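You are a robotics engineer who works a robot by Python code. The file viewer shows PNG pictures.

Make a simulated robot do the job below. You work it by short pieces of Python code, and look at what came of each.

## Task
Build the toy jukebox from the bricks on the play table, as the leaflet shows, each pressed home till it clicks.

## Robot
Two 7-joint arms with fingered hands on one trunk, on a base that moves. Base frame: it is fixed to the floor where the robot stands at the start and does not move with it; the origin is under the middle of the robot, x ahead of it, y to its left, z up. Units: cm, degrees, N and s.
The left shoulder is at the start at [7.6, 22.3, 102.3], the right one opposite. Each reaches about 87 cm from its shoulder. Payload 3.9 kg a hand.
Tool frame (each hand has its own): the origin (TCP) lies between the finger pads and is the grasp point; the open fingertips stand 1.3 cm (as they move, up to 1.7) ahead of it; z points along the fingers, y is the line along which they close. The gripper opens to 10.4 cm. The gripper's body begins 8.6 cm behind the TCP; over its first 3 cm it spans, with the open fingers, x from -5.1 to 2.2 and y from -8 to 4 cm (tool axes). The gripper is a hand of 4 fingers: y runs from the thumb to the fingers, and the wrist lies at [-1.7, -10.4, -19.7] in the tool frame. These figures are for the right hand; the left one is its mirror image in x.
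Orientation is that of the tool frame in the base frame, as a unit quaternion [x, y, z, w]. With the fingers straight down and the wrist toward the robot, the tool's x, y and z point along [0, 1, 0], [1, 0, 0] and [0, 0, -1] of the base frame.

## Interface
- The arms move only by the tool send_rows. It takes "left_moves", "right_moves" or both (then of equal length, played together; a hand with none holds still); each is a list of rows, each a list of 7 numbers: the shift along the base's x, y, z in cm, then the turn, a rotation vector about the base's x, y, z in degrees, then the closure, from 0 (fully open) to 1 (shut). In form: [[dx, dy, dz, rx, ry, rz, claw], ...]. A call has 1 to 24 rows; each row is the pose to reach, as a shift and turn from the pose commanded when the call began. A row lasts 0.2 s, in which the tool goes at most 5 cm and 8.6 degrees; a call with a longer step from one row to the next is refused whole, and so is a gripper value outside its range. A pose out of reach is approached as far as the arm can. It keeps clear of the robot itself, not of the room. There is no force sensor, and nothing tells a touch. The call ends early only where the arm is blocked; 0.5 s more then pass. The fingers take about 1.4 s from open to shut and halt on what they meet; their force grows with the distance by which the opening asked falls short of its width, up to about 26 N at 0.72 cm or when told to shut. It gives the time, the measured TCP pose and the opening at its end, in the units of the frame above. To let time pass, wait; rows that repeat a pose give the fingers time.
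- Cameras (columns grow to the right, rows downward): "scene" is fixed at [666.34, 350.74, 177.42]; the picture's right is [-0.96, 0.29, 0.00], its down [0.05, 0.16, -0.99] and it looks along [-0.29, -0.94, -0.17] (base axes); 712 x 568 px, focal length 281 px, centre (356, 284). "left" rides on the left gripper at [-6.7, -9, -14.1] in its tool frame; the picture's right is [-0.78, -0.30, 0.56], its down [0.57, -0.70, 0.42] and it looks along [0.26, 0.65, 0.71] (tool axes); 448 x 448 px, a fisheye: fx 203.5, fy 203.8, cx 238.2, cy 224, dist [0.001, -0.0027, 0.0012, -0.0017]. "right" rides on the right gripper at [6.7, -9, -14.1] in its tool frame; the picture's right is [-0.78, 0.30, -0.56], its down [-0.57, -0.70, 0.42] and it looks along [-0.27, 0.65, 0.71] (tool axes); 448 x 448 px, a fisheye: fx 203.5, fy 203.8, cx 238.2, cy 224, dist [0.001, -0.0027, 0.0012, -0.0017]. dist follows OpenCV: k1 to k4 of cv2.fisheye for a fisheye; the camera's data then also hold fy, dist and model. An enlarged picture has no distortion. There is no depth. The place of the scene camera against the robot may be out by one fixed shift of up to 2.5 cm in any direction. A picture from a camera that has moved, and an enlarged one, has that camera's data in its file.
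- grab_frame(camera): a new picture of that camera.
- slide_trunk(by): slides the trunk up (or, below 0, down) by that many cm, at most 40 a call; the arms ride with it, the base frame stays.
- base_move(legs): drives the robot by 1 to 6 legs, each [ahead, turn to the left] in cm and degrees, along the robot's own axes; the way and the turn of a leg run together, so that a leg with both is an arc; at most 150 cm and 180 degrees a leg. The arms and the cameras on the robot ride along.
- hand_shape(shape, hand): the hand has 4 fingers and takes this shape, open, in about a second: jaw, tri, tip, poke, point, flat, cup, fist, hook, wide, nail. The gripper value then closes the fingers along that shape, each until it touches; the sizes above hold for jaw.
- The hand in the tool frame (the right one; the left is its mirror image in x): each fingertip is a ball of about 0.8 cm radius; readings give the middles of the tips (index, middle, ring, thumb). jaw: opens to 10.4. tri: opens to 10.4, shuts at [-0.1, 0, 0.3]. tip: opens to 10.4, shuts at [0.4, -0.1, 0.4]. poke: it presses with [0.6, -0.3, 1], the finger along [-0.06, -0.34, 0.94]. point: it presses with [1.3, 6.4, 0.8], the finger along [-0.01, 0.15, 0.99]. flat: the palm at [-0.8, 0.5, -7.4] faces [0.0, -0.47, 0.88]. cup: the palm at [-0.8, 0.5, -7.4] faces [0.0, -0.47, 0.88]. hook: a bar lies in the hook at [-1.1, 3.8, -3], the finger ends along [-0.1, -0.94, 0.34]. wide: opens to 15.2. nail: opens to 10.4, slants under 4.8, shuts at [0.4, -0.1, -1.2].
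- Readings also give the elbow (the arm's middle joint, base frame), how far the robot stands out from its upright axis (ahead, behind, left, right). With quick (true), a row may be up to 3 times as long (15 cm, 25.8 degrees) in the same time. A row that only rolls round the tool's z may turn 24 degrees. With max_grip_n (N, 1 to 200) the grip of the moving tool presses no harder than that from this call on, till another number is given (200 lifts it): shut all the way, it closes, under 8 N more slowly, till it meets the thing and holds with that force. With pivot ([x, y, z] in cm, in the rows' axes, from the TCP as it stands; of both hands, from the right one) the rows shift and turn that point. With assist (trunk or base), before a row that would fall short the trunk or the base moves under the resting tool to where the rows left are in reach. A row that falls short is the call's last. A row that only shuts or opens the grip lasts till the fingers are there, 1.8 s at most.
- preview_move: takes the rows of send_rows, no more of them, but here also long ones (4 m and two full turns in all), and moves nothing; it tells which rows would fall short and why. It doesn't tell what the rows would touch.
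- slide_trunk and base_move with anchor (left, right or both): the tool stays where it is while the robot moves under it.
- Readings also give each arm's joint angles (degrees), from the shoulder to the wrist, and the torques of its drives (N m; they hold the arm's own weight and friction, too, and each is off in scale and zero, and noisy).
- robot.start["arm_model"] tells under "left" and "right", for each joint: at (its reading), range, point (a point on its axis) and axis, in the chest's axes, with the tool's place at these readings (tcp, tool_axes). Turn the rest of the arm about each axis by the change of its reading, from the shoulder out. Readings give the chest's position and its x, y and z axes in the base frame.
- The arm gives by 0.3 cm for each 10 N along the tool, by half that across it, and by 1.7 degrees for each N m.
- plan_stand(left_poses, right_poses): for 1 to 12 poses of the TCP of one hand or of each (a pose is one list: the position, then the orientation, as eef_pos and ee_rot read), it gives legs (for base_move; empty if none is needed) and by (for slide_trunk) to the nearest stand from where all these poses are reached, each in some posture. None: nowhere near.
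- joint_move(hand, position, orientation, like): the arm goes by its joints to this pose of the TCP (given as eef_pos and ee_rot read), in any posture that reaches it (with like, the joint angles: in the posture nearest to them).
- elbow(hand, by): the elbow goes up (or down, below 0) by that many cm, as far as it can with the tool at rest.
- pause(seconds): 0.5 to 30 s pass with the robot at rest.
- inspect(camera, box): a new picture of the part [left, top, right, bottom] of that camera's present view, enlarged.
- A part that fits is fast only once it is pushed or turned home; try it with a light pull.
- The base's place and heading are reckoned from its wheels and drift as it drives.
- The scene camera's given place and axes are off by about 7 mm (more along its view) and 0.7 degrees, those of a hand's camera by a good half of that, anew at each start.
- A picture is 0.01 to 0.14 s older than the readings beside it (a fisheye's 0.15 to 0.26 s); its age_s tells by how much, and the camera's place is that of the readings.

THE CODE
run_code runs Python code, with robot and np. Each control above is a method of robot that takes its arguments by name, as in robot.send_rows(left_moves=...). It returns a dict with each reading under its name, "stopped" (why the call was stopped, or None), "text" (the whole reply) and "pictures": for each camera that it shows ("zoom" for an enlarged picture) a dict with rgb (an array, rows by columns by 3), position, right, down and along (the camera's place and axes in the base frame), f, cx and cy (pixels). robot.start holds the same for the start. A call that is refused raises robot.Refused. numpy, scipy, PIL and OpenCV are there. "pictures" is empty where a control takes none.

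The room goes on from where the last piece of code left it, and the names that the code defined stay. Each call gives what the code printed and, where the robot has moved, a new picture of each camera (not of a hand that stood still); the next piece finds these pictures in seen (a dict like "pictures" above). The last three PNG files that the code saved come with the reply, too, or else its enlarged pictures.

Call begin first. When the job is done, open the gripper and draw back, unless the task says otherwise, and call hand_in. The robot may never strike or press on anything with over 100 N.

Request:
begin()

```text
The code runs in /workdir/runs/start0.
time: 0.0
left_eef_pos: [46.56, 38.85, 99.71]
left_ee_rot: [0.707, 0.707, 0.001, 0.0]
left_opening: 10.39
left_shape: jaw
left_fingertips: [[-1.17, 5.95, 0.34], [1.14, 6.0, 0.37], [3.53, 6.05, -0.05], [0.01, -6.01, 0.01]]
left_joint angles: [16.9, 61.9, 26.2, 128.8, 68.4, -109.2, 27.9]
left_joint torques: [8.87, 10.33, 6.07, 1.23, -0.75, 0.69, 0.01]
left_elbow: [15.76, 48.07, 91.37]
right_eef_pos: [49.86, -8.43, 100.61]
right_ee_rot: [0.707, 0.707, 0.0, 0.0]
right_opening: 10.37
right_shape: jaw
right_fingertips: [[1.24, 5.9, 0.31], [-1.07, 6.0, 0.35], [-3.48, 5.89, -0.09], [-0.01, -5.99, 0.06]]
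right_joint angles: [81.1, 64.1, -42.5, 111.3, -106.7, 98.0, -120.3]
right_joint torques: [15.36, 4.03, 7.58, -2.19, 0.14, -0.25, -0.04]
right_elbow: [30.21, -41.08, 108.8]
trunk travel left (down, up): [-47.5, 46.5]
robot x, y, heading: [0.16, -0.13, 0.2]
stands out: [57.6, 23.5, 55.8, 48.3]
chest position: [0.05, 0.07, 102.2]
chest axes: [[1.0, 0.0, -0.0002], [0.0, 1.0, -0.0001], [0.0002, 0.0001, 1.0]]
at 0 s; pictures: scene, right, left
```

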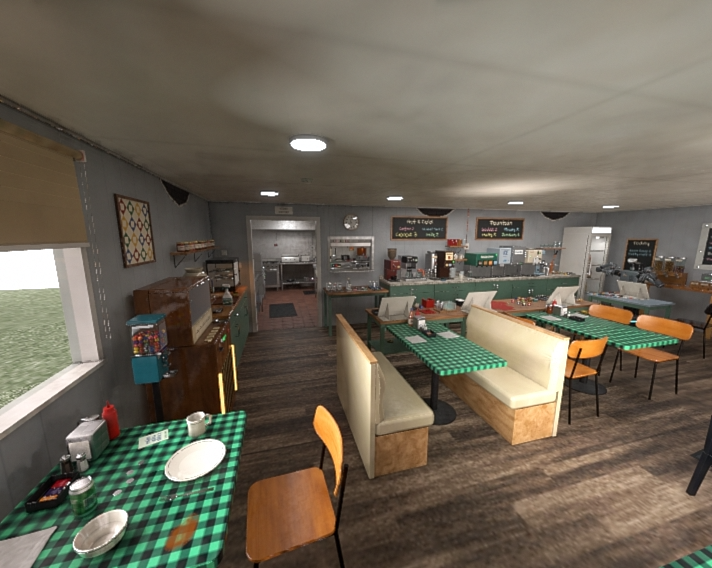

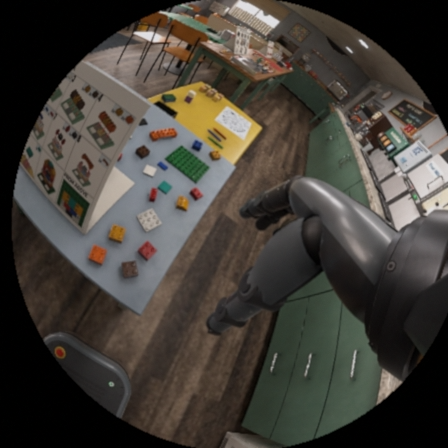

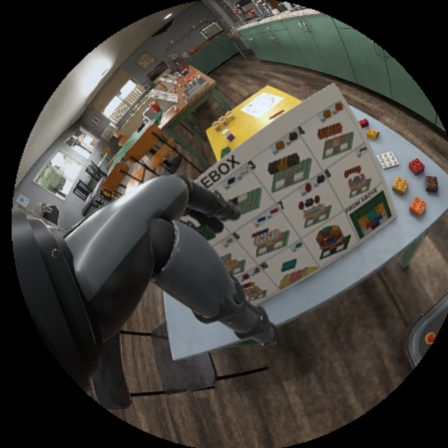

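```python
import json, os
from PIL import Image
print(robot.start.keys())
for k,v in robot.start.items():
    if k not in('pictures','text'): print(k, v)
for c,p in robot.start['pictures'].items():
    print(c, {k:(v if k!='rgb' else v.shape) for k,v in p.items()})
r=robot.inspect(camera='scene', box=[570,230,690,330])
print(r['text'])
Image.fromarray(r['pictures']['zoom']['rgb']).save('a.png')
r=robot.inspect(camera='right', box=[20,50,260,290])
print(r['text']); print({k:(v if k!='rgb' else v.shape) for k,v in r['pictures']['zoom'].items()})
Image.fromarray(r['pictures']['zoom']['rgb']).save('b.png')
r=robot.inspect(camera='left', box=[180,70,420,310])
Image.fromarray(r['pictures']['zoom']['rgb']).save('c.png')
```

```text
dict_keys(['stopped', 'text', 'time', 'left_eef_pos', 'left_ee_rot', 'left_opening', 'left_shape', 'left_fingertips', 'left_joint angles', 'left_joint torques', 'left_elbow', 'right_eef_pos', 'right_ee_rot', 'right_opening', 'right_shape', 'right_fingertips', 'right_joint angles', 'right_joint torques', 'right_elbow', 'trunk travel left (down, up)', 'robot x, y, heading', 'stands out', 'chest position', 'chest axes', 'pictures', 'arm_model'])
stopped None
time 0.0
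left_eef_pos [46.56, 38.85, 99.71]
left_ee_rot [0.707, 0.707, 0.001, 0.0]
left_opening 10.39
left_shape jaw
left_fingertips [[-1.17, 5.95, 0.34], [1.14, 6.0, 0.37], [3.53, 6.05, -0.05], [0.01, -6.01, 0.01]]
left_joint angles [16.9, 61.9, 26.2, 128.8, 68.4, -109.2, 27.9]
left_joint torques [8.87, 10.33, 6.07, 1.23, -0.75, 0.69, 0.01]
left_elbow [15.76, 48.07, 91.37]
right_eef_pos [49.86, -8.43, 100.61]
right_ee_rot [0.707, 0.707, 0.0, 0.0]
right_opening 10.37
right_shape jaw
right_fingertips [[1.24, 5.9, 0.31], [-1.07, 6.0, 0.35], [-3.48, 5.89, -0.09], [-0.01, -5.99, 0.06]]
right_joint angles [81.1, 64.1, -42.5, 111.3, -106.7, 98.0, -120.3]
right_joint torques [15.36, 4.03, 7.58, -2.19, 0.14, -0.25, -0.04]
right_elbow [30.21, -41.08, 108.8]
trunk travel left (down, up) [-47.5, 46.5]
robot x, y, heading [0.16, -0.13, 0.2]
stands out [57.6, 23.5, 55.8, 48.3]
chest position [0.05, 0.07, 102.2]
chest axes [[1.0, 0.0, -0.0002], [0.0, 1.0, -0.0001], [0.0002, 0.0001, 1.0]]
arm_model {'left': {'at': [16.91, 61.94, 26.24, 128.8, 68.44, -109.18, 27.93], 'range': [[-66.0, 170.0], [-23.0, 147.0], [-147.0, 147.0], [2.0, 144.0], [-164.0, 164.0], [-115.0, 115.0], [-172.0, 172.0]], 'point': [[6.98, 15.35, 0.01], [7.58, 22.27, 0.09], [9.37, 29.85, -3.73], [15.84, 47.93, -10.79], [22.87, 45.38, -2.3], [36.03, 40.57, 17.15], [39.34, 40.57, 12.76]], 'axis': [[0.0, -0.9553, -0.2956], [0.9567, -0.086, 0.278], [-0.2066, -0.8735, 0.4409], [0.6068, -0.4679, -0.6426], [-0.4687, 0.4423, -0.7646], [-0.3741, -0.8835, -0.2818], [-0.6018, 0.0001, 0.7986]], 'slides': [False, False, False, False, False, False, False], 'tcp': [46.48, 38.89, -2.5], 'tool_axes': [[0.0001, 1.0, -0.0001], [1.0, -0.0001, 0.0], [0.0, -0.0001, -1.0]]}, 'right': {'at': [81.07, 64.07, -42.48, 111.3, -106.66, 98.0, -120.3], 'range':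 [[-66.0, 170.0], [-23.0, 147.0], [-147.0, 147.0], [2.0, 144.0], [-164.0, 164.0], [-115.0, 115.0], [-172.0, 172.0]], 'point': [[6.98, -15.36, 0.01], [9.01, -21.8, 1.66], [14.87, -28.12, 2.66], [30.33, -40.99, 6.42], [36.29, -33.0, 11.76], [39.35, -10.08, 18.1], [42.66, -10.08, 13.71]], 'axis': [[0.0, -0.9554, 0.2954], [-0.1551, -0.2919, -0.9438], [0.6752, -0.7288, 0.1144], [-0.4271, -0.2598, 0.8661], [0.3152, 0.855, 0.4119], [-0.6894, 0.5045, -0.5198], [0.602, -0.0001, -0.7985]], 'slides': [False, False, False, False, False, False, False], 'tcp': [49.8, -8.4, -1.55], 'tool_axes': [[0.0, 1.0, -0.0001], [1.0, 0.0, 0.0002], [0.0002, -0.0001, -1.0]]}}
scene {'position': array([666.34, 350.74, 177.42]), 'right': array([-0.9564,  0.292 ,  0.    ]), 'down': array([ 0.0484,  0.1585, -0.9862]), 'along': array([-0.288 , -0.9432, -0.1658]), 'f': 281.0, 'cx': 356.0, 'cy': 284.0, 'age_s': 0.026, 'rgb': (568, 712, 3)}
right {'position': array([ 40.76,  -1.6 , 114.73]), 'right': array([ 0.2953, -0.7758,  0.5577]), 'down': array([-0.7013, -0.5724, -0.4249]), 'along': array([ 0.6488, -0.2656, -0.7131]), 'f': 203.5, 'cx': 238.2, 'cy': 224.0, 'fy': 203.8, 'dist': array([ 0.001 , -0.0027,  0.0012, -0.0017]), 'model': 'fisheye', 'age_s': 0.225, 'rgb': (448, 448, 3)}
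left {'position': array([ 37.53,  32.18, 113.83]), 'right': array([-0.2954, -0.7763, -0.5569]), 'down': array([-0.7023,  0.5717, -0.4243]), 'along': array([ 0.6477,  0.2657, -0.714 ]), 'f': 203.5, 'cx': 238.2, 'cy': 224.0, 'fy': 203.8, 'dist': array([ 0.001 , -0.0027,  0.0012, -0.0017]), 'model': 'fisheye', 'age_s': 0.214, 'rgb': (448, 448, 3)}
5.68 times; it has an f, cx and cy of its own
0.51 times; it has an f, cx and cy of its own
{'position': array([ 40.76,  -1.6 , 114.73]), 'right': array([ 0.2953, -0.7758,  0.5577]), 'down': array([-0.7013, -0.5724, -0.4249]), 'along': array([ 0.6488, -0.2656, -0.7131]), 'f': 104.5, 'cx': 223.8, 'cy': 223.8, 'age_s': 0.225, 'rgb': (448, 448, 3)}
at 0 s; pictures: a.png, b.png, c.png
```

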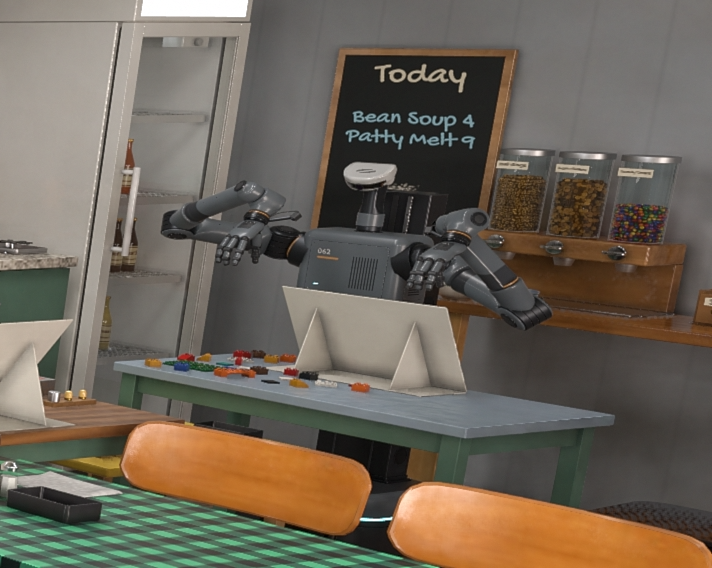

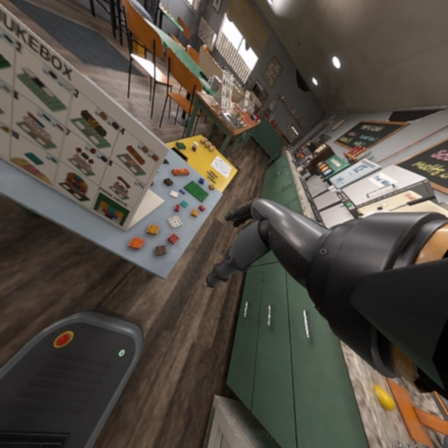

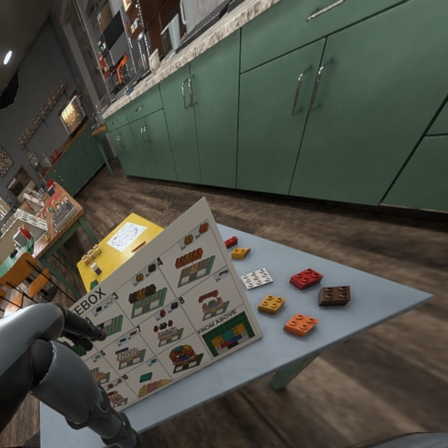

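```python
def insp(cam, box, name=None):
    r=robot.inspect(camera=cam, box=[int(b) for b in box])
    p=r['pictures']['zoom']
    print(r['text'], {k:(np.round(v,3) if k!='rgb' else v.shape) for k,v in p.items() if k!='model'})
    if name: Image.fromarray(p['rgb']).save(name)
    return p
p=insp('left',[280,80,400,200],'a.png')
p=insp('left',[290,160,400,270],'b.png')
p=insp('right',[120,110,240,230],'c.png')
```

```text
1.92 times; it has an f, cx and cy of its own {'position': array([ 37.53,  32.18, 113.83]), 'right': array([-0.295, -0.776, -0.557]), 'down': array([-0.702,  0.572, -0.424]), 'along': array([ 0.648,  0.266, -0.714]), 'f': np.float64(390.2), 'cx': np.float64(-81.8), 'cy': np.float64(482.6), 'age_s': np.float64(0.214), 'rgb': (448, 448, 3)}
2.72 times; it has an f, cx and cy of its own {'position': array([ 37.53,  32.18, 113.83]), 'right': array([-0.295, -0.776, -0.557]), 'down': array([-0.702,  0.572, -0.424]), 'along': array([ 0.648,  0.266, -0.714]), 'f': np.float64(552.7), 'cx': np.float64(-144.1), 'cy': np.float64(258.8), 'age_s': np.float64(0.214), 'rgb': (448, 448, 3)}
2.89 times; it has an f, cx and cy of its own {'position': array([ 40.76,  -1.6 , 114.73]), 'right': array([ 0.295, -0.776,  0.558]), 'down': array([-0.701, -0.572, -0.425]), 'along': array([ 0.649, -0.266, -0.713]), 'f': np.float64(587.9), 'cx': np.float64(441.8), 'cy': np.float64(426.8), 'age_s': np.float64(0.225), 'rgb': (448, 448, 3)}
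at 0 s; pictures: a.png, b.png, c.png
```

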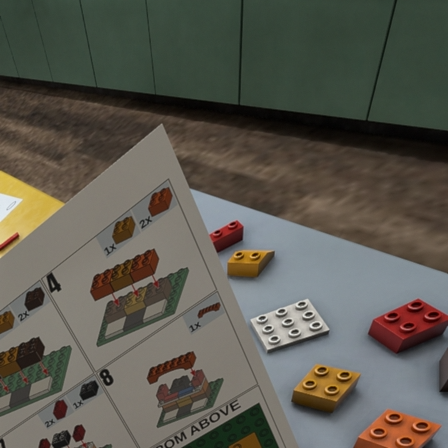

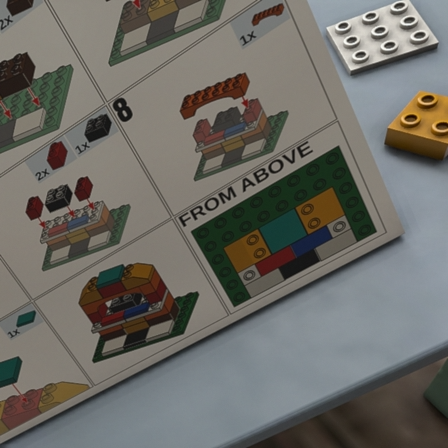

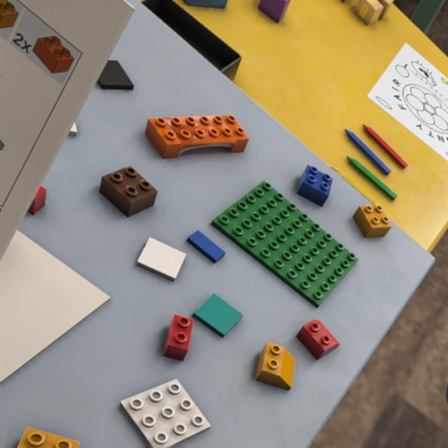

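```python
import cv2
from scipy.spatial.transform import Rotation as Rot
def Rcam(p): return np.array([p['right'],p['down'],p['along']]).T
def isfish(p): return p.get('model')=='fisheye'
def rays(p,uv):
    uv=np.atleast_2d(np.array(uv,float))
    x=(uv[:,0]-p['cx'])/p['f']; y=(uv[:,1]-p['cy'])/p.get('fy',p['f'])
    if isfish(p):
        td=np.hypot(x,y); th=td.copy(); k=p['dist']
        for i in range(10):
            th=td/(1+k[0]*th**2+k[1]*th**4+k[2]*th**6+k[3]*th**8)
        s=np.sin(th)/np.maximum(td,1e-9)
        d=np.stack([x*s,y*s,np.cos(th)],1)
    else:
        d=np.stack([x,y,np.ones_like(x)],1); d/=np.linalg.norm(d,axis=1)[:,None]
    return d@Rcam(p).T
def proj(p,X):
    X=np.atleast_2d(np.array(X,float))
    c=(X-p['position'])@Rcam(p)
    if isfish(p):
        r=np.hypot(c[:,0],c[:,1]); th=np.arctan2(r,c[:,2]); k=p['dist']
        td=th*(1+k[0]*th**2+k[1]*th**4+k[2]*th**6+k[3]*th**8)
        s=td/np.maximum(r,1e-9)
        return np.stack([p['cx']+p['f']*c[:,0]*s,p['cy']+p.get('fy',p['f'])*c[:,1]*s],1)
    z=np.where(c[:,2]>1e-6,c[:,2],1e-6)
    return np.stack([p['cx']+p['f']*c[:,0]/z,p['cy']+p.get('fy',p['f'])*c[:,1]/z],1)
def onz(p,uv,z):
    d=rays(p,uv); t=(z-p['position'][2])/d[:,2]
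    return p['position']+d*t[:,None]
def tri(obs):
    A=np.zeros((3,3)); b=np.zeros(3)
    for p,uv in obs:
        d=rays(p,uv)[0]; M=np.eye(3)-np.outer(d,d); A+=M; b+=M@p['position']
    X=np.linalg.solve(A,b)
    return X,[np.linalg.norm(np.cross(X-p['position'],rays(p,uv)[0])) for p,uv in obs]
pr1=p
pl1=insp('left',[350,110,448,215],'a.png')
pr2=insp('right',[80,190,180,290],'b.png')
pr3=insp('right',[20,120,110,230],'c.png')
```

```text
1.05 times; it has an f, cx and cy of its own {'position': array([ 37.53,  32.18, 113.83]), 'right': array([-0.295, -0.776, -0.557]), 'down': array([-0.702,  0.572, -0.424]), 'along': array([ 0.648,  0.266, -0.714]), 'f': np.float64(213.8), 'cx': np.float64(-10.7), 'cy': np.float64(458.4), 'age_s': np.float64(0.214), 'rgb': (448, 448, 3)}
2.97 times; it has an f, cx and cy of its own {'position': array([ 40.76,  -1.6 , 114.73]), 'right': array([ 0.295, -0.776,  0.558]), 'down': array([-0.701, -0.572, -0.425]), 'along': array([ 0.649, -0.266, -0.713]), 'f': np.float64(604.6), 'cx': np.float64(626.1), 'cy': np.float64(158.0), 'age_s': np.float64(0.225), 'rgb': (448, 448, 3)}
1.00 times; it has an f, cx and cy of its own {'position': array([ 40.76,  -1.6 , 114.73]), 'right': array([ 0.295, -0.776,  0.558]), 'down': array([-0.701, -0.572, -0.425]), 'along': array([ 0.649, -0.266, -0.713]), 'f': np.float64(204.1), 'cx': np.float64(437.4), 'cy': np.float64(437.4), 'age_s': np.float64(0.225), 'rgb': (448, 448, 3)}
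at 0 s; pictures: a.png, b.png, c.png
```

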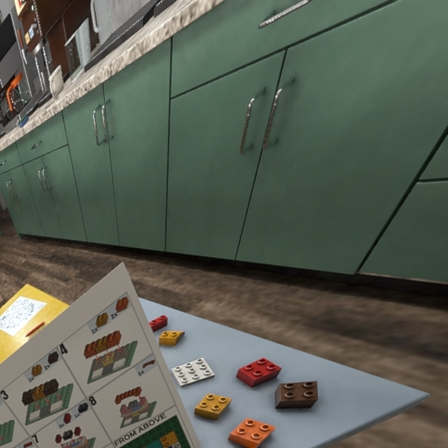

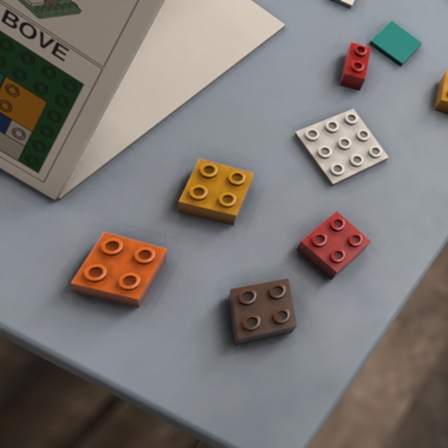

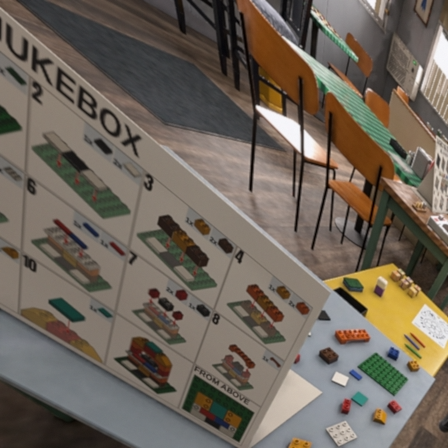

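```python
pla=insp('left',[280,80,400,200]); plb=insp('left',[290,160,400,270])
print('white stud',tri([(pla,(290,323)),(pr2,(344,144))]))
print('leaflet BR',tri([(plb,(403,236)),(pr2,(55,198))]))
print('leaflet TR',tri([(pla,(162,124)),(pr3,(330,291))]))
print('table corner',tri([(pl1,(429,395)),(robot.start['pictures']['right'],(139,314))]))
```

```text
1.92 times; it has an f, cx and cy of its own {'position': array([ 37.53,  32.18, 113.83]), 'right': array([-0.295, -0.776, -0.557]), 'down': array([-0.702,  0.572, -0.424]), 'along': array([ 0.648,  0.266, -0.714]), 'f': np.float64(390.2), 'cx': np.float64(-81.8), 'cy': np.float64(482.6), 'age_s': np.float64(0.214), 'rgb': (448, 448, 3)}
2.72 times; it has an f, cx and cy of its own {'position': array([ 37.53,  32.18, 113.83]), 'right': array([-0.295, -0.776, -0.557]), 'down': array([-0.702,  0.572, -0.424]), 'along': array([ 0.648,  0.266, -0.714]), 'f': np.float64(552.7), 'cx': np.float64(-144.1), 'cy': np.float64(258.8), 'age_s': np.float64(0.214), 'rgb': (448, 448, 3)}
white stud (array([64.52962681,  3.38159813, 70.4001108 ]), [np.float64(0.43121971912794715), np.float64(0.43122107691899836)])
leaflet BR (array([51.68540725, 13.55210122, 69.70749897]), [np.float64(0.5441551539944494), np.float64(0.5441584012462937)])
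leaflet TR (array([66.55133433, 12.74707355, 96.39752396]), [np.float64(0.13797880799516687), np.float64(0.13800252125541326)])
table corner (array([44.37541066, -5.87997208, 69.84618998]), [np.float64(0.5392548810955852), np.float64(0.5392595738517809)])
at 0 s; pictures: 011_zoom.png, 012_zoom.png
```

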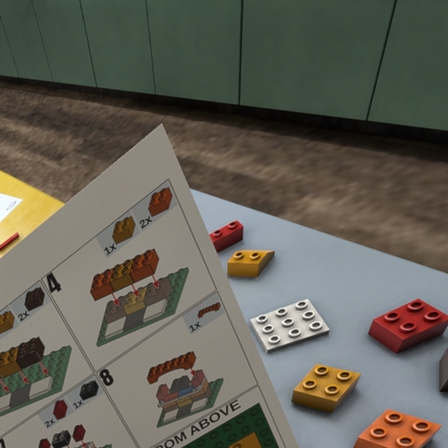

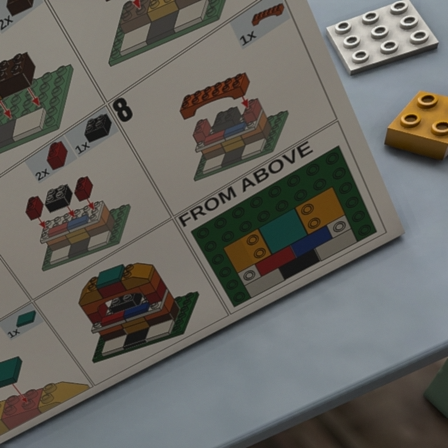

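```python
def insp(cam, box, name=None, v=False):
    r=robot.inspect(camera=cam, box=[int(round(b)) for b in box])
    p=r['pictures']['zoom']
    if v: print(r['text'])
    if name: Image.fromarray(p['rgb']).save(name)
    return p
S={'last':robot.start}
CMD={h:{'p':np.array(robot.start[h+'_eef_pos'],float),'R':Rot.from_quat(robot.start[h+'_ee_rot']),'c':0.0} for h in('left','right')}
RD=Rot.from_matrix(np.array([[0,1,0],[1,0,0],[0,0,-1.]]).T)
for h in CMD: CMD[h]['R']=RD
def meas(h,r=None):
    r=r or S['last']
    return np.array(r[h+'_eef_pos']),Rot.from_quat(r[h+'_ee_rot'])
def report(h,r=None):
    r=r or S['last']; p,R=meas(h,r)
    print(h,'t',r['time'],'pos',p,'err',np.round(p-CMD[h]['p'],2),'rot err',np.round((R*CMD[h]['R'].inv()).as_rotvec(degrees=True),2),'open',r[h+'_opening'],'stopped',r['stopped'])
def mkrows(h,p=None,R=None,c=None,step=4.0,astep=7.5,n=None):
    C=CMD[h]
    p=C['p'] if p is None else np.array(p,float); R=C['R'] if R is None else R; c=C['c'] if c is None else c
    dp=p-C['p']; rv=(R*C['R'].inv()).as_rotvec(degrees=True)
    if n is None: n=int(max(1,np.ceil(np.linalg.norm(dp)/step),np.ceil(np.linalg.norm(rv)/astep)))
    return [list(dp*k/n)+list(rv*k/n)+[c] for k in range(1,n+1)]
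def send(h,rows,**kw):
    r=robot.send_rows(**{h+'_moves':[[float(x) for x in row] for row in rows]},**kw)
    S['last']=r
    last=np.array(rows[-1]); C=CMD[h]
    C['p']=C['p']+last[:3]; C['R']=Rot.from_rotvec(last[3:6],degrees=True)*C['R']; C['c']=float(last[6])
    if r['stopped']: print('STOPPED',r['stopped'],r['text'][:600])
    return r
def move(h,p=None,R=None,c=None,step=4.0,astep=7.5,hold=0,quiet=False,**kw):
    rows=mkrows(h,p,R,c,step,astep)
    while len(rows)+hold>24:
        r=send(h,rows[:20],**kw)
        if r['stopped']: report(h); return r
        rows=mkrows(h,p,R,c,step,astep)
    r=send(h,rows+[rows[-1]]*hold,**kw)
    if not quiet: report(h)
    return r
r=move('left',[41,40,86])
print(r['text'])
```

```text
left t 1.3 pos [40.94 40.13 86.15] err [-0.06  0.13  0.15] rot err [ 0.08 -0.08  0.  ] open 10.39 stopped None
time: 1.3
left_eef_pos: [40.94, 40.13, 86.15]
left_ee_rot: [0.707, 0.707, 0.001, 0.0]
left_opening: 10.39
left_shape: jaw
left_fingertips: [[-1.17, 5.95, 0.34], [1.14, 6.0, 0.37], [3.53, 6.05, -0.05], [0.01, -6.01, 0.01]]
left_joint angles: [-17.2, 51.0, 32.8, 142.4, 58.9, -90.7, 20.6]
left_joint torques: [3.9, 8.41, 6.86, 2.91, -0.84, 0.68, 0.06]
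left_elbow: [2.02, 45.69, 85.77]
right_eef_pos: [49.87, -8.42, 100.61]
right_ee_rot: [0.707, 0.707, 0.0, 0.0]
right_opening: 10.37
right_shape: jaw
right_fingertips: [[1.24, 5.9, 0.31], [-1.07, 6.0, 0.35], [-3.48, 5.89, -0.09], [-0.01, -5.99, 0.06]]
right_joint angles: [81.1, 64.0, -42.5, 111.2, -106.6, 98.0, -120.3]
right_joint torques: [15.34, 3.71, 7.28, -2.02, 0.11, -0.28, -0.07]
right_elbow: [30.25, -41.02, 108.65]
left joints allow a turn about the tool's z of: [210.0, -40.0]
trunk travel left (down, up): [-47.5, 46.5]
robot x, y, heading: [0.16, -0.13, 0.2]
stands out: [57.6, 23.5, 53.3, 48.3]
chest position: [-0.03, -0.12, 102.09]
chest axes: [[1.0, 0.0001, -0.0001], [-0.0001, 1.0, 0.0], [0.0001, 0.0, 1.0]]
at 1 s; pictures: scene, left
```

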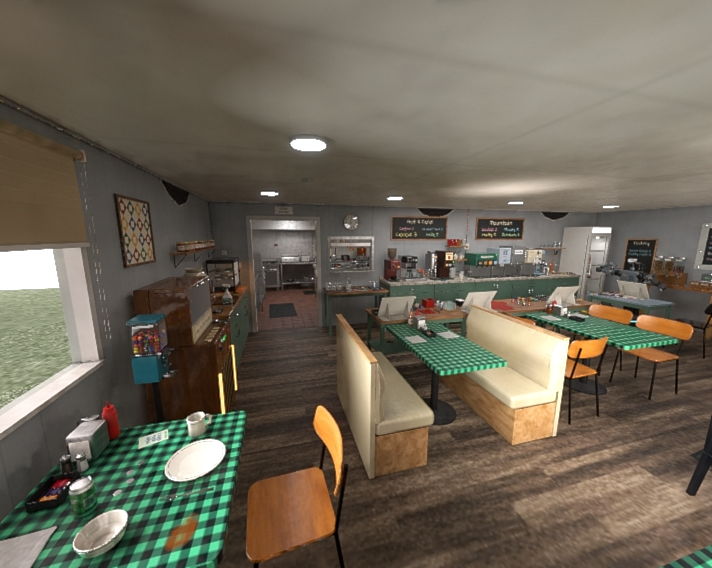

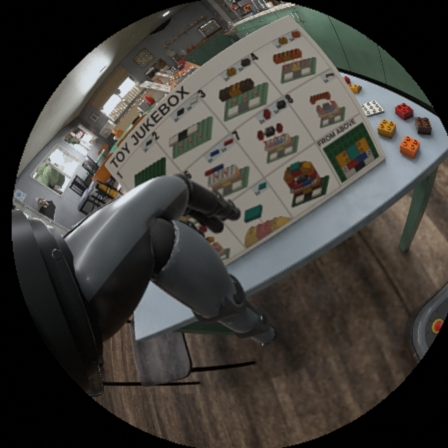

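```python
def frame(cam):
    return robot.grab_frame(camera=cam)['pictures'][cam]
def warp(p,O,U,V,w,h,s):
    # O origin; U,V unit vectors; w,h in cm; s px/cm
    W,H=int(w*s),int(h*s)
    a,b=np.meshgrid((np.arange(W)+.5)/s,(np.arange(H)+.5)/s)
    X=np.array(O)+a.reshape(-1,1)*np.array(U)+b.reshape(-1,1)*np.array(V)
    uv=proj(p,X).astype(np.float32)
    return cv2.remap(p['rgb'],uv[:,0].reshape(H,W)-0.5,uv[:,1].reshape(H,W)-0.5,cv2.INTER_CUBIC)
def boxfor(p,X,m=1):
    uv=proj(p,X); lo=uv.min(0)-m; hi=uv.max(0)+m
    c=(lo+hi)/2; d=max(hi-lo)/2
    H,W=p['rgb'].shape[:2]
    b=[max(0,c[0]-d),max(0,c[1]-d),min(W,c[0]+d),min(H,c[1]+d)]
    return b
pl=frame('left')
BR=np.array([51.7,13.5,69.9]); TR=np.array([66.55,12.75,96.4])
Vd=(BR-TR); Vd[1]=0; Hh=np.linalg.norm(Vd); Vd/=Hh; Ur=np.array([0,-1.,0])
O=TR-Ur*50-Vd*2
im=warp(pl,O,Ur,Vd,54,35,18); Image.fromarray(im).save('a.png')
```

```text
at 1 s; pictures: a.png
```

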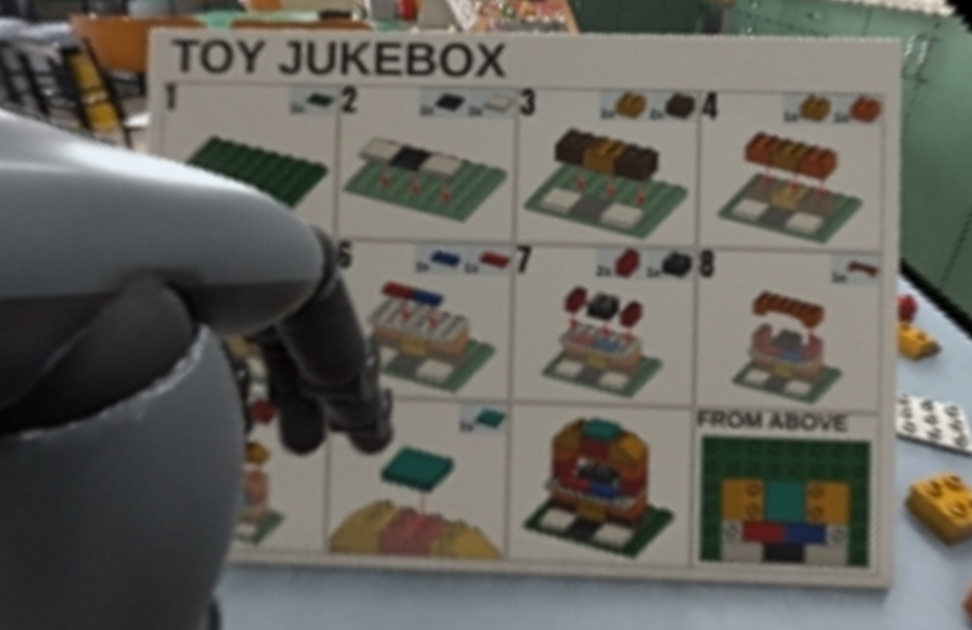

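```python
def panel(cam,pc,col,row,name,s=80,off=(0,0)):
    x0=[157,335,516,698][col]/18-0.4+off[0]; y0=[85,240,400][row]/18-0.4+off[1]
    o=O+Ur*x0+Vd*y0; w,h=11,9.9
    X=[o,o+Ur*w,o+Vd*h,o+Ur*w+Vd*h]
    z=insp(cam,boxfor(pc,X),v=True)
    im=warp(z,o,Ur,Vd,w,h,s)
    im=np.clip(im.astype(float)*1.35,0,255).astype(np.uint8)
    Image.fromarray(im).save(name); return im
panel('left',pl,1,0,'p2.png');panel('left',pl,2,0,'p3.png');panel('left',pl,3,0,'p4.png');
```

```text
3.36 times; it has an f, cx and cy of its own
2.65 times; it has an f, cx and cy of its own
1.03 times; it has an f, cx and cy of its own
at 1 s; pictures: p2.png, p3.png, p4.png
```

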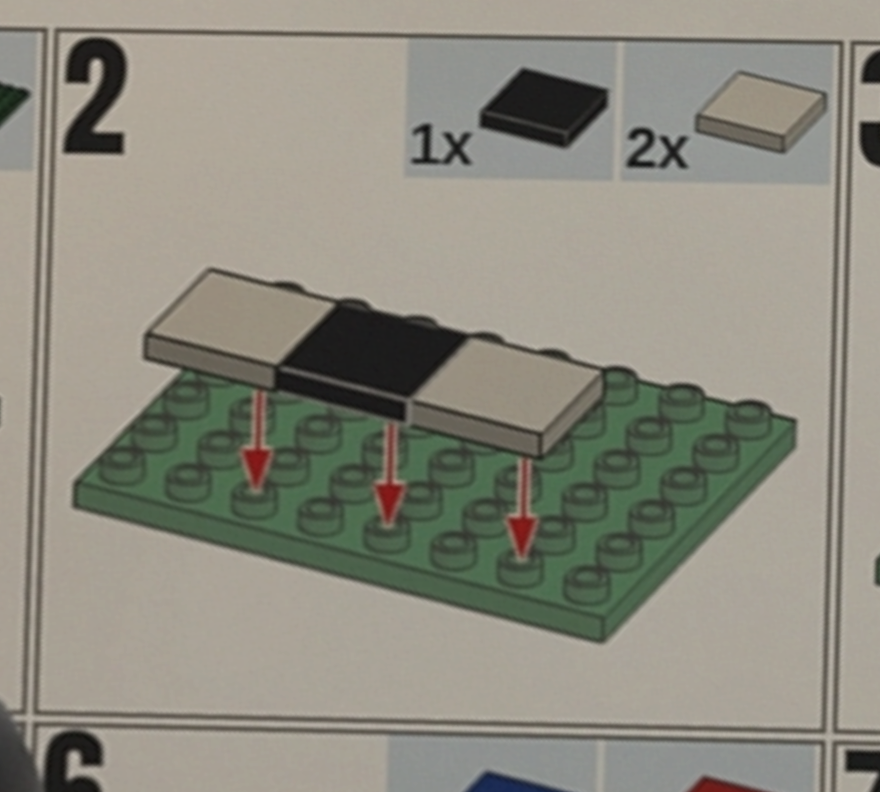

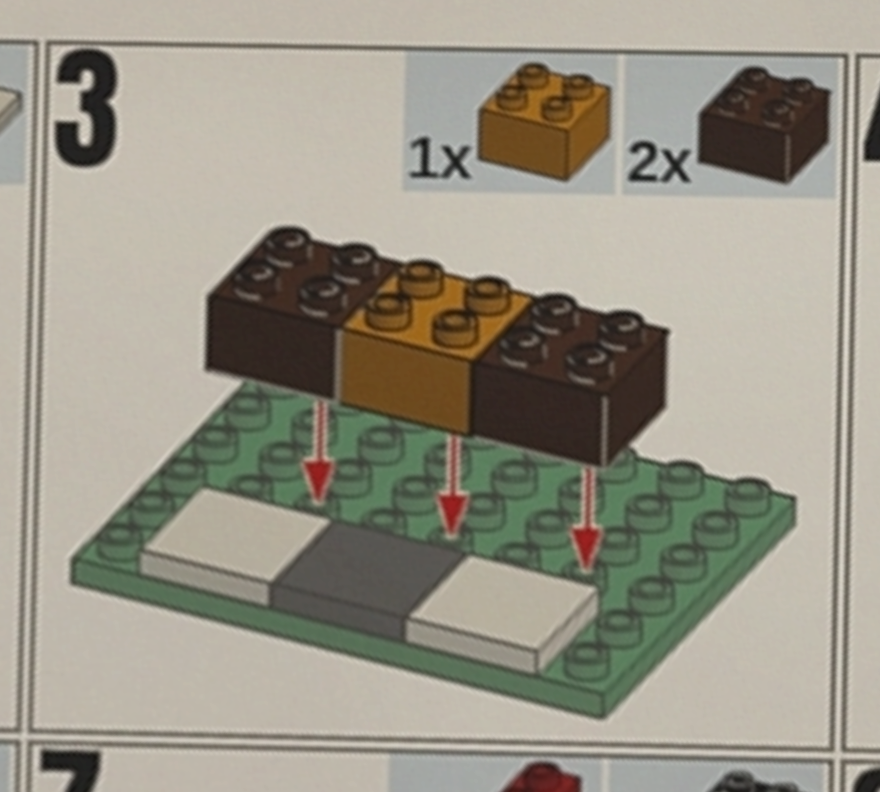

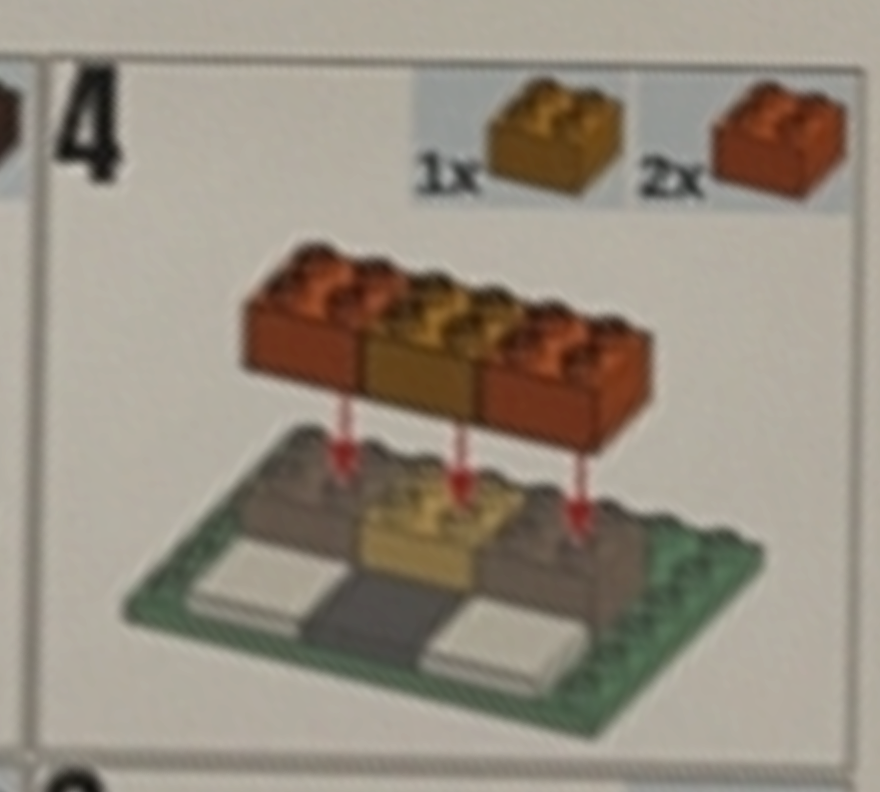

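```python
panel('left',pl,1,1,'p6.png');panel('left',pl,2,1,'p7.png');panel('left',pl,3,1,'p8.png');
```

```text
4.28 times; it has an f, cx and cy of its own
3.43 times; it has an f, cx and cy of its own
2.53 times; it has an f, cx and cy of its own
at 1 s; pictures: p6.png, p7.png, p8.png
```

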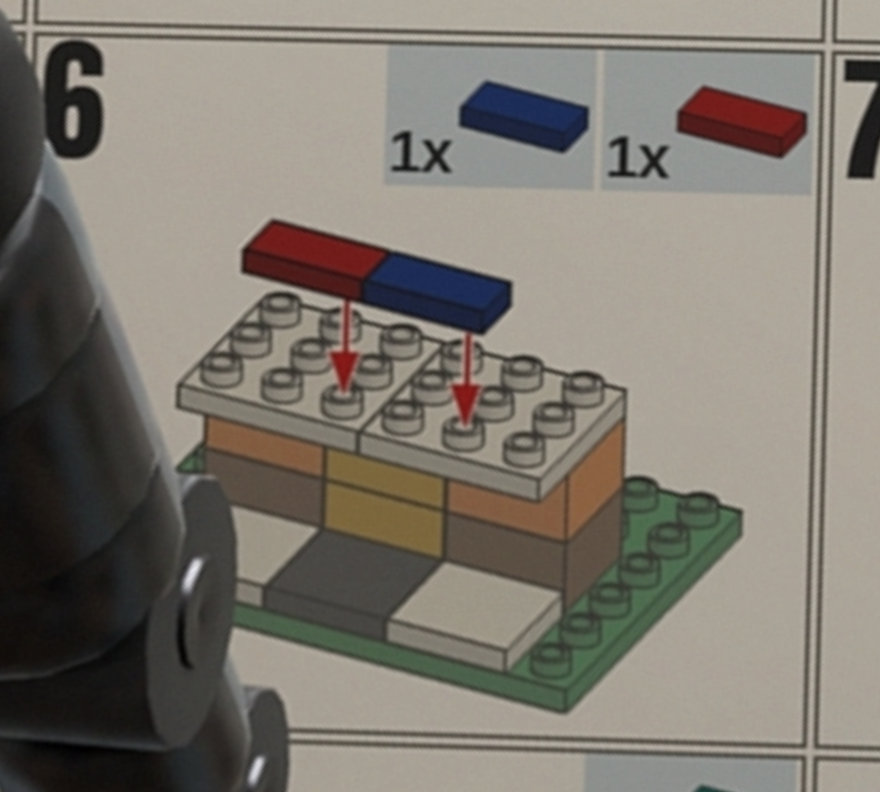

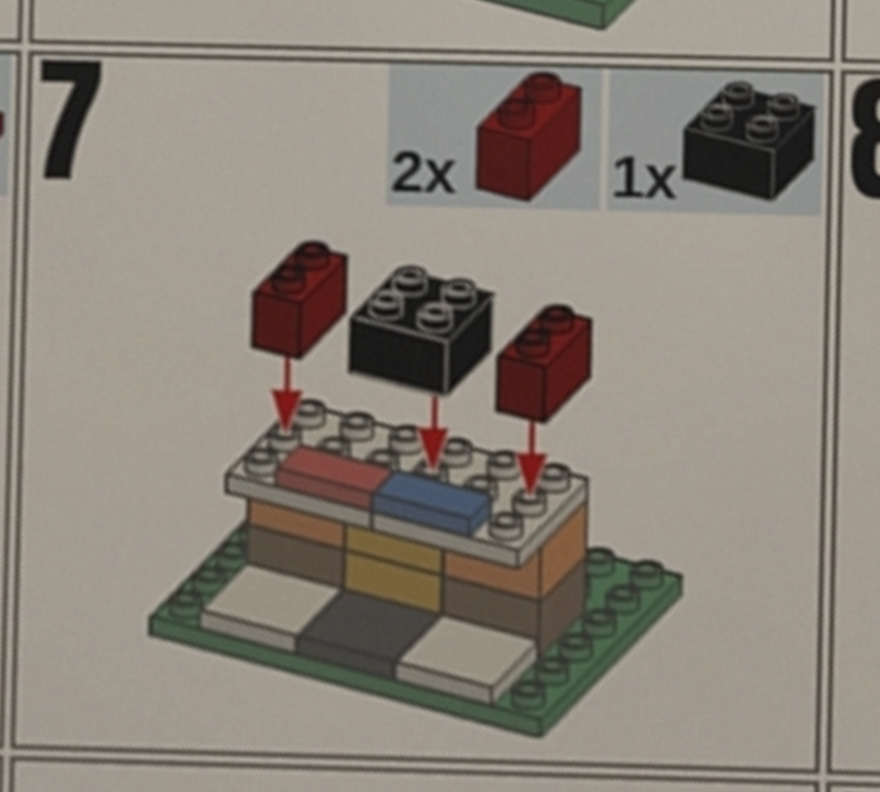

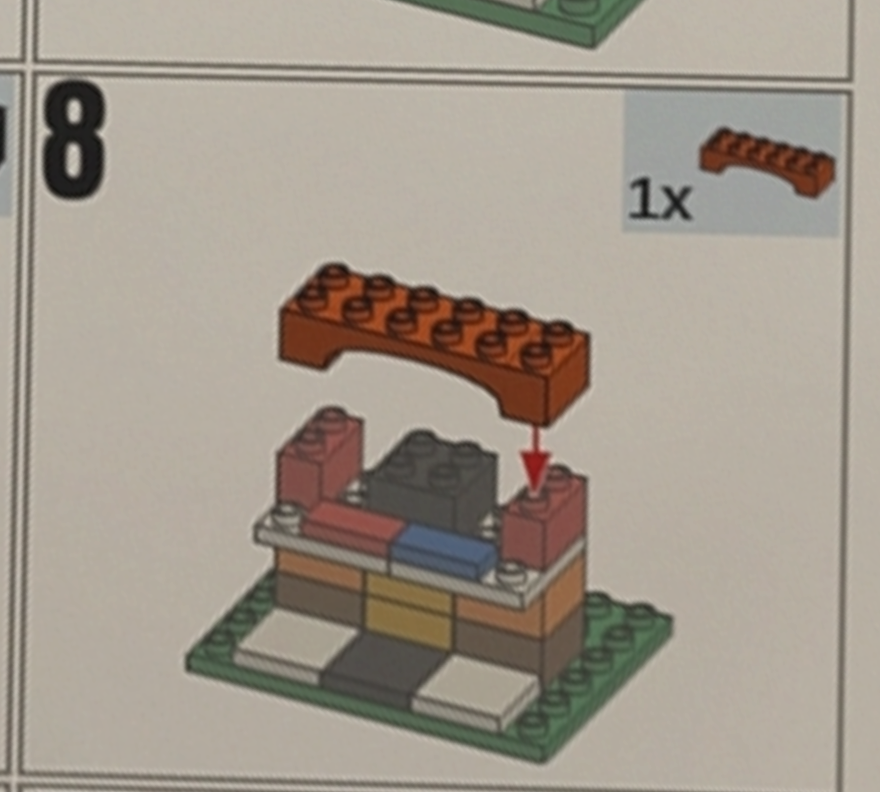

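```python
panel('left',pl,1,2,'p10.png');panel('left',pl,2,2,'p11.png');panel('left',pl,3,2,'p12.png');
```

```text
4.84 times; it has an f, cx and cy of its own
4.14 times; it has an f, cx and cy of its own
2.99 times; it has an f, cx and cy of its own
at 1 s; pictures: p10.png, p11.png, p12.png
```

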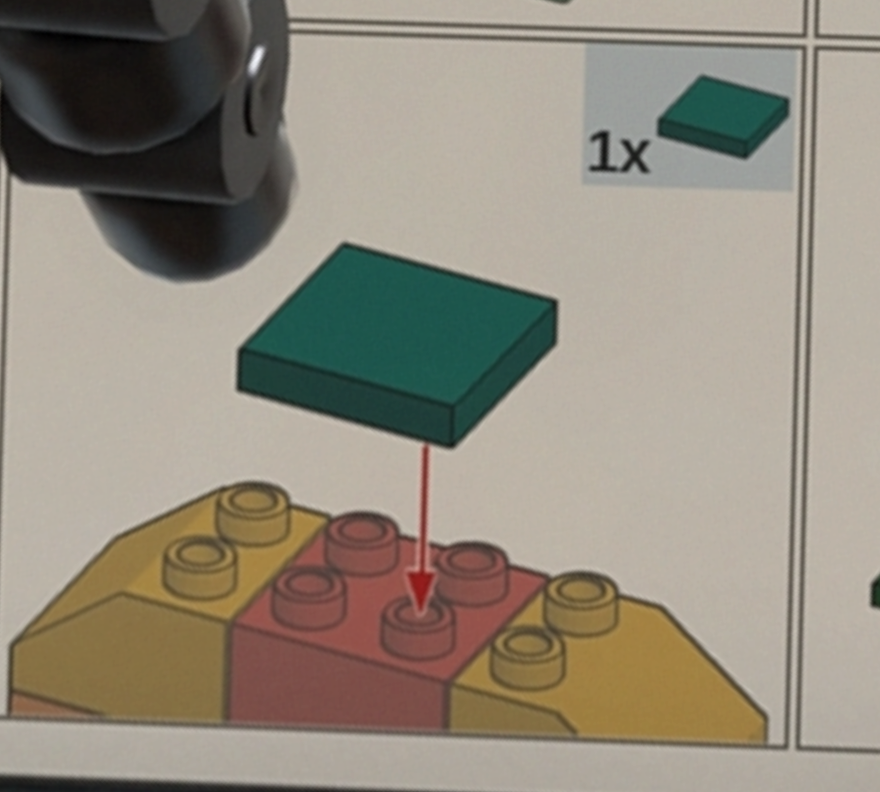

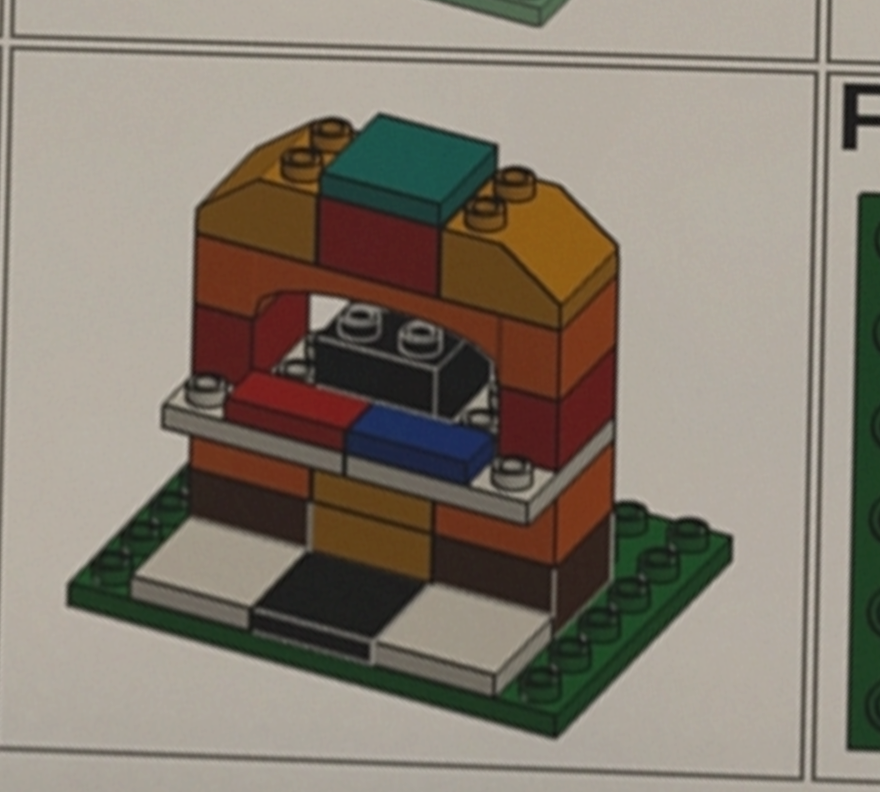

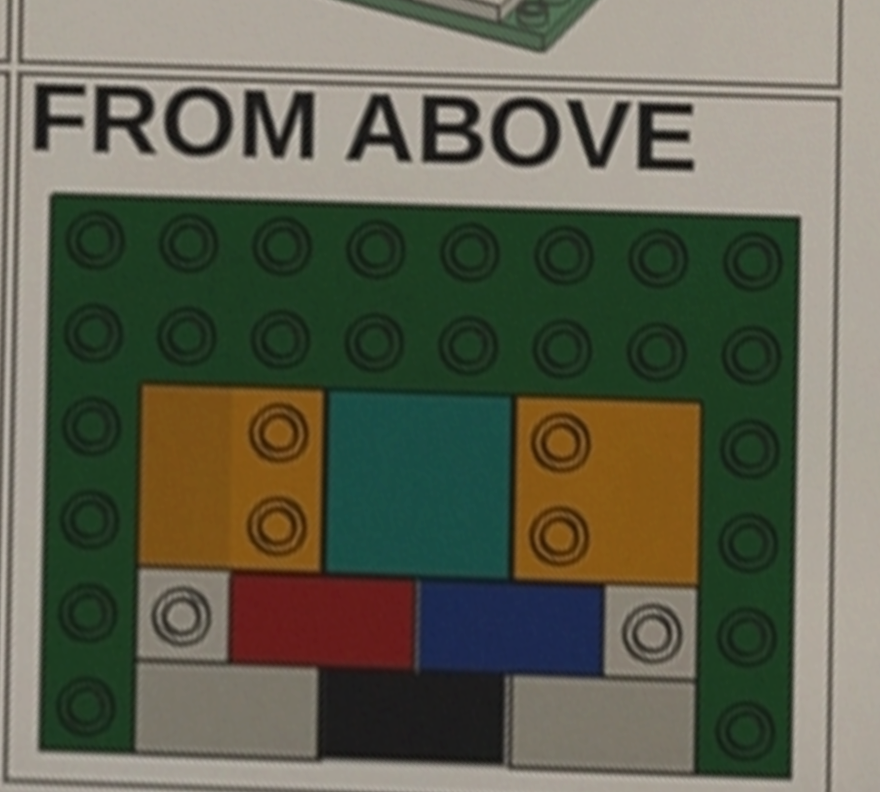

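```python
r=move('left',[41,57,86])
pl=frame('left')
panel('left',pl,0,0,'p1.png');panel('left',pl,0,1,'p5.png');panel('left',pl,0,2,'p9.png');
```

```text
left t 3.0 pos [40.9  56.99 85.95] err [-0.1  -0.01 -0.05] rot err [ 0.08 -0.08  0.  ] open 10.39 stopped None
2.83 times; it has an f, cx and cy of its own
3.69 times; it has an f, cx and cy of its own
4.48 times; it has an f, cx and cy of its own
at 3 s; pictures: scene, left, p1.png, p5.png, p9.png
```

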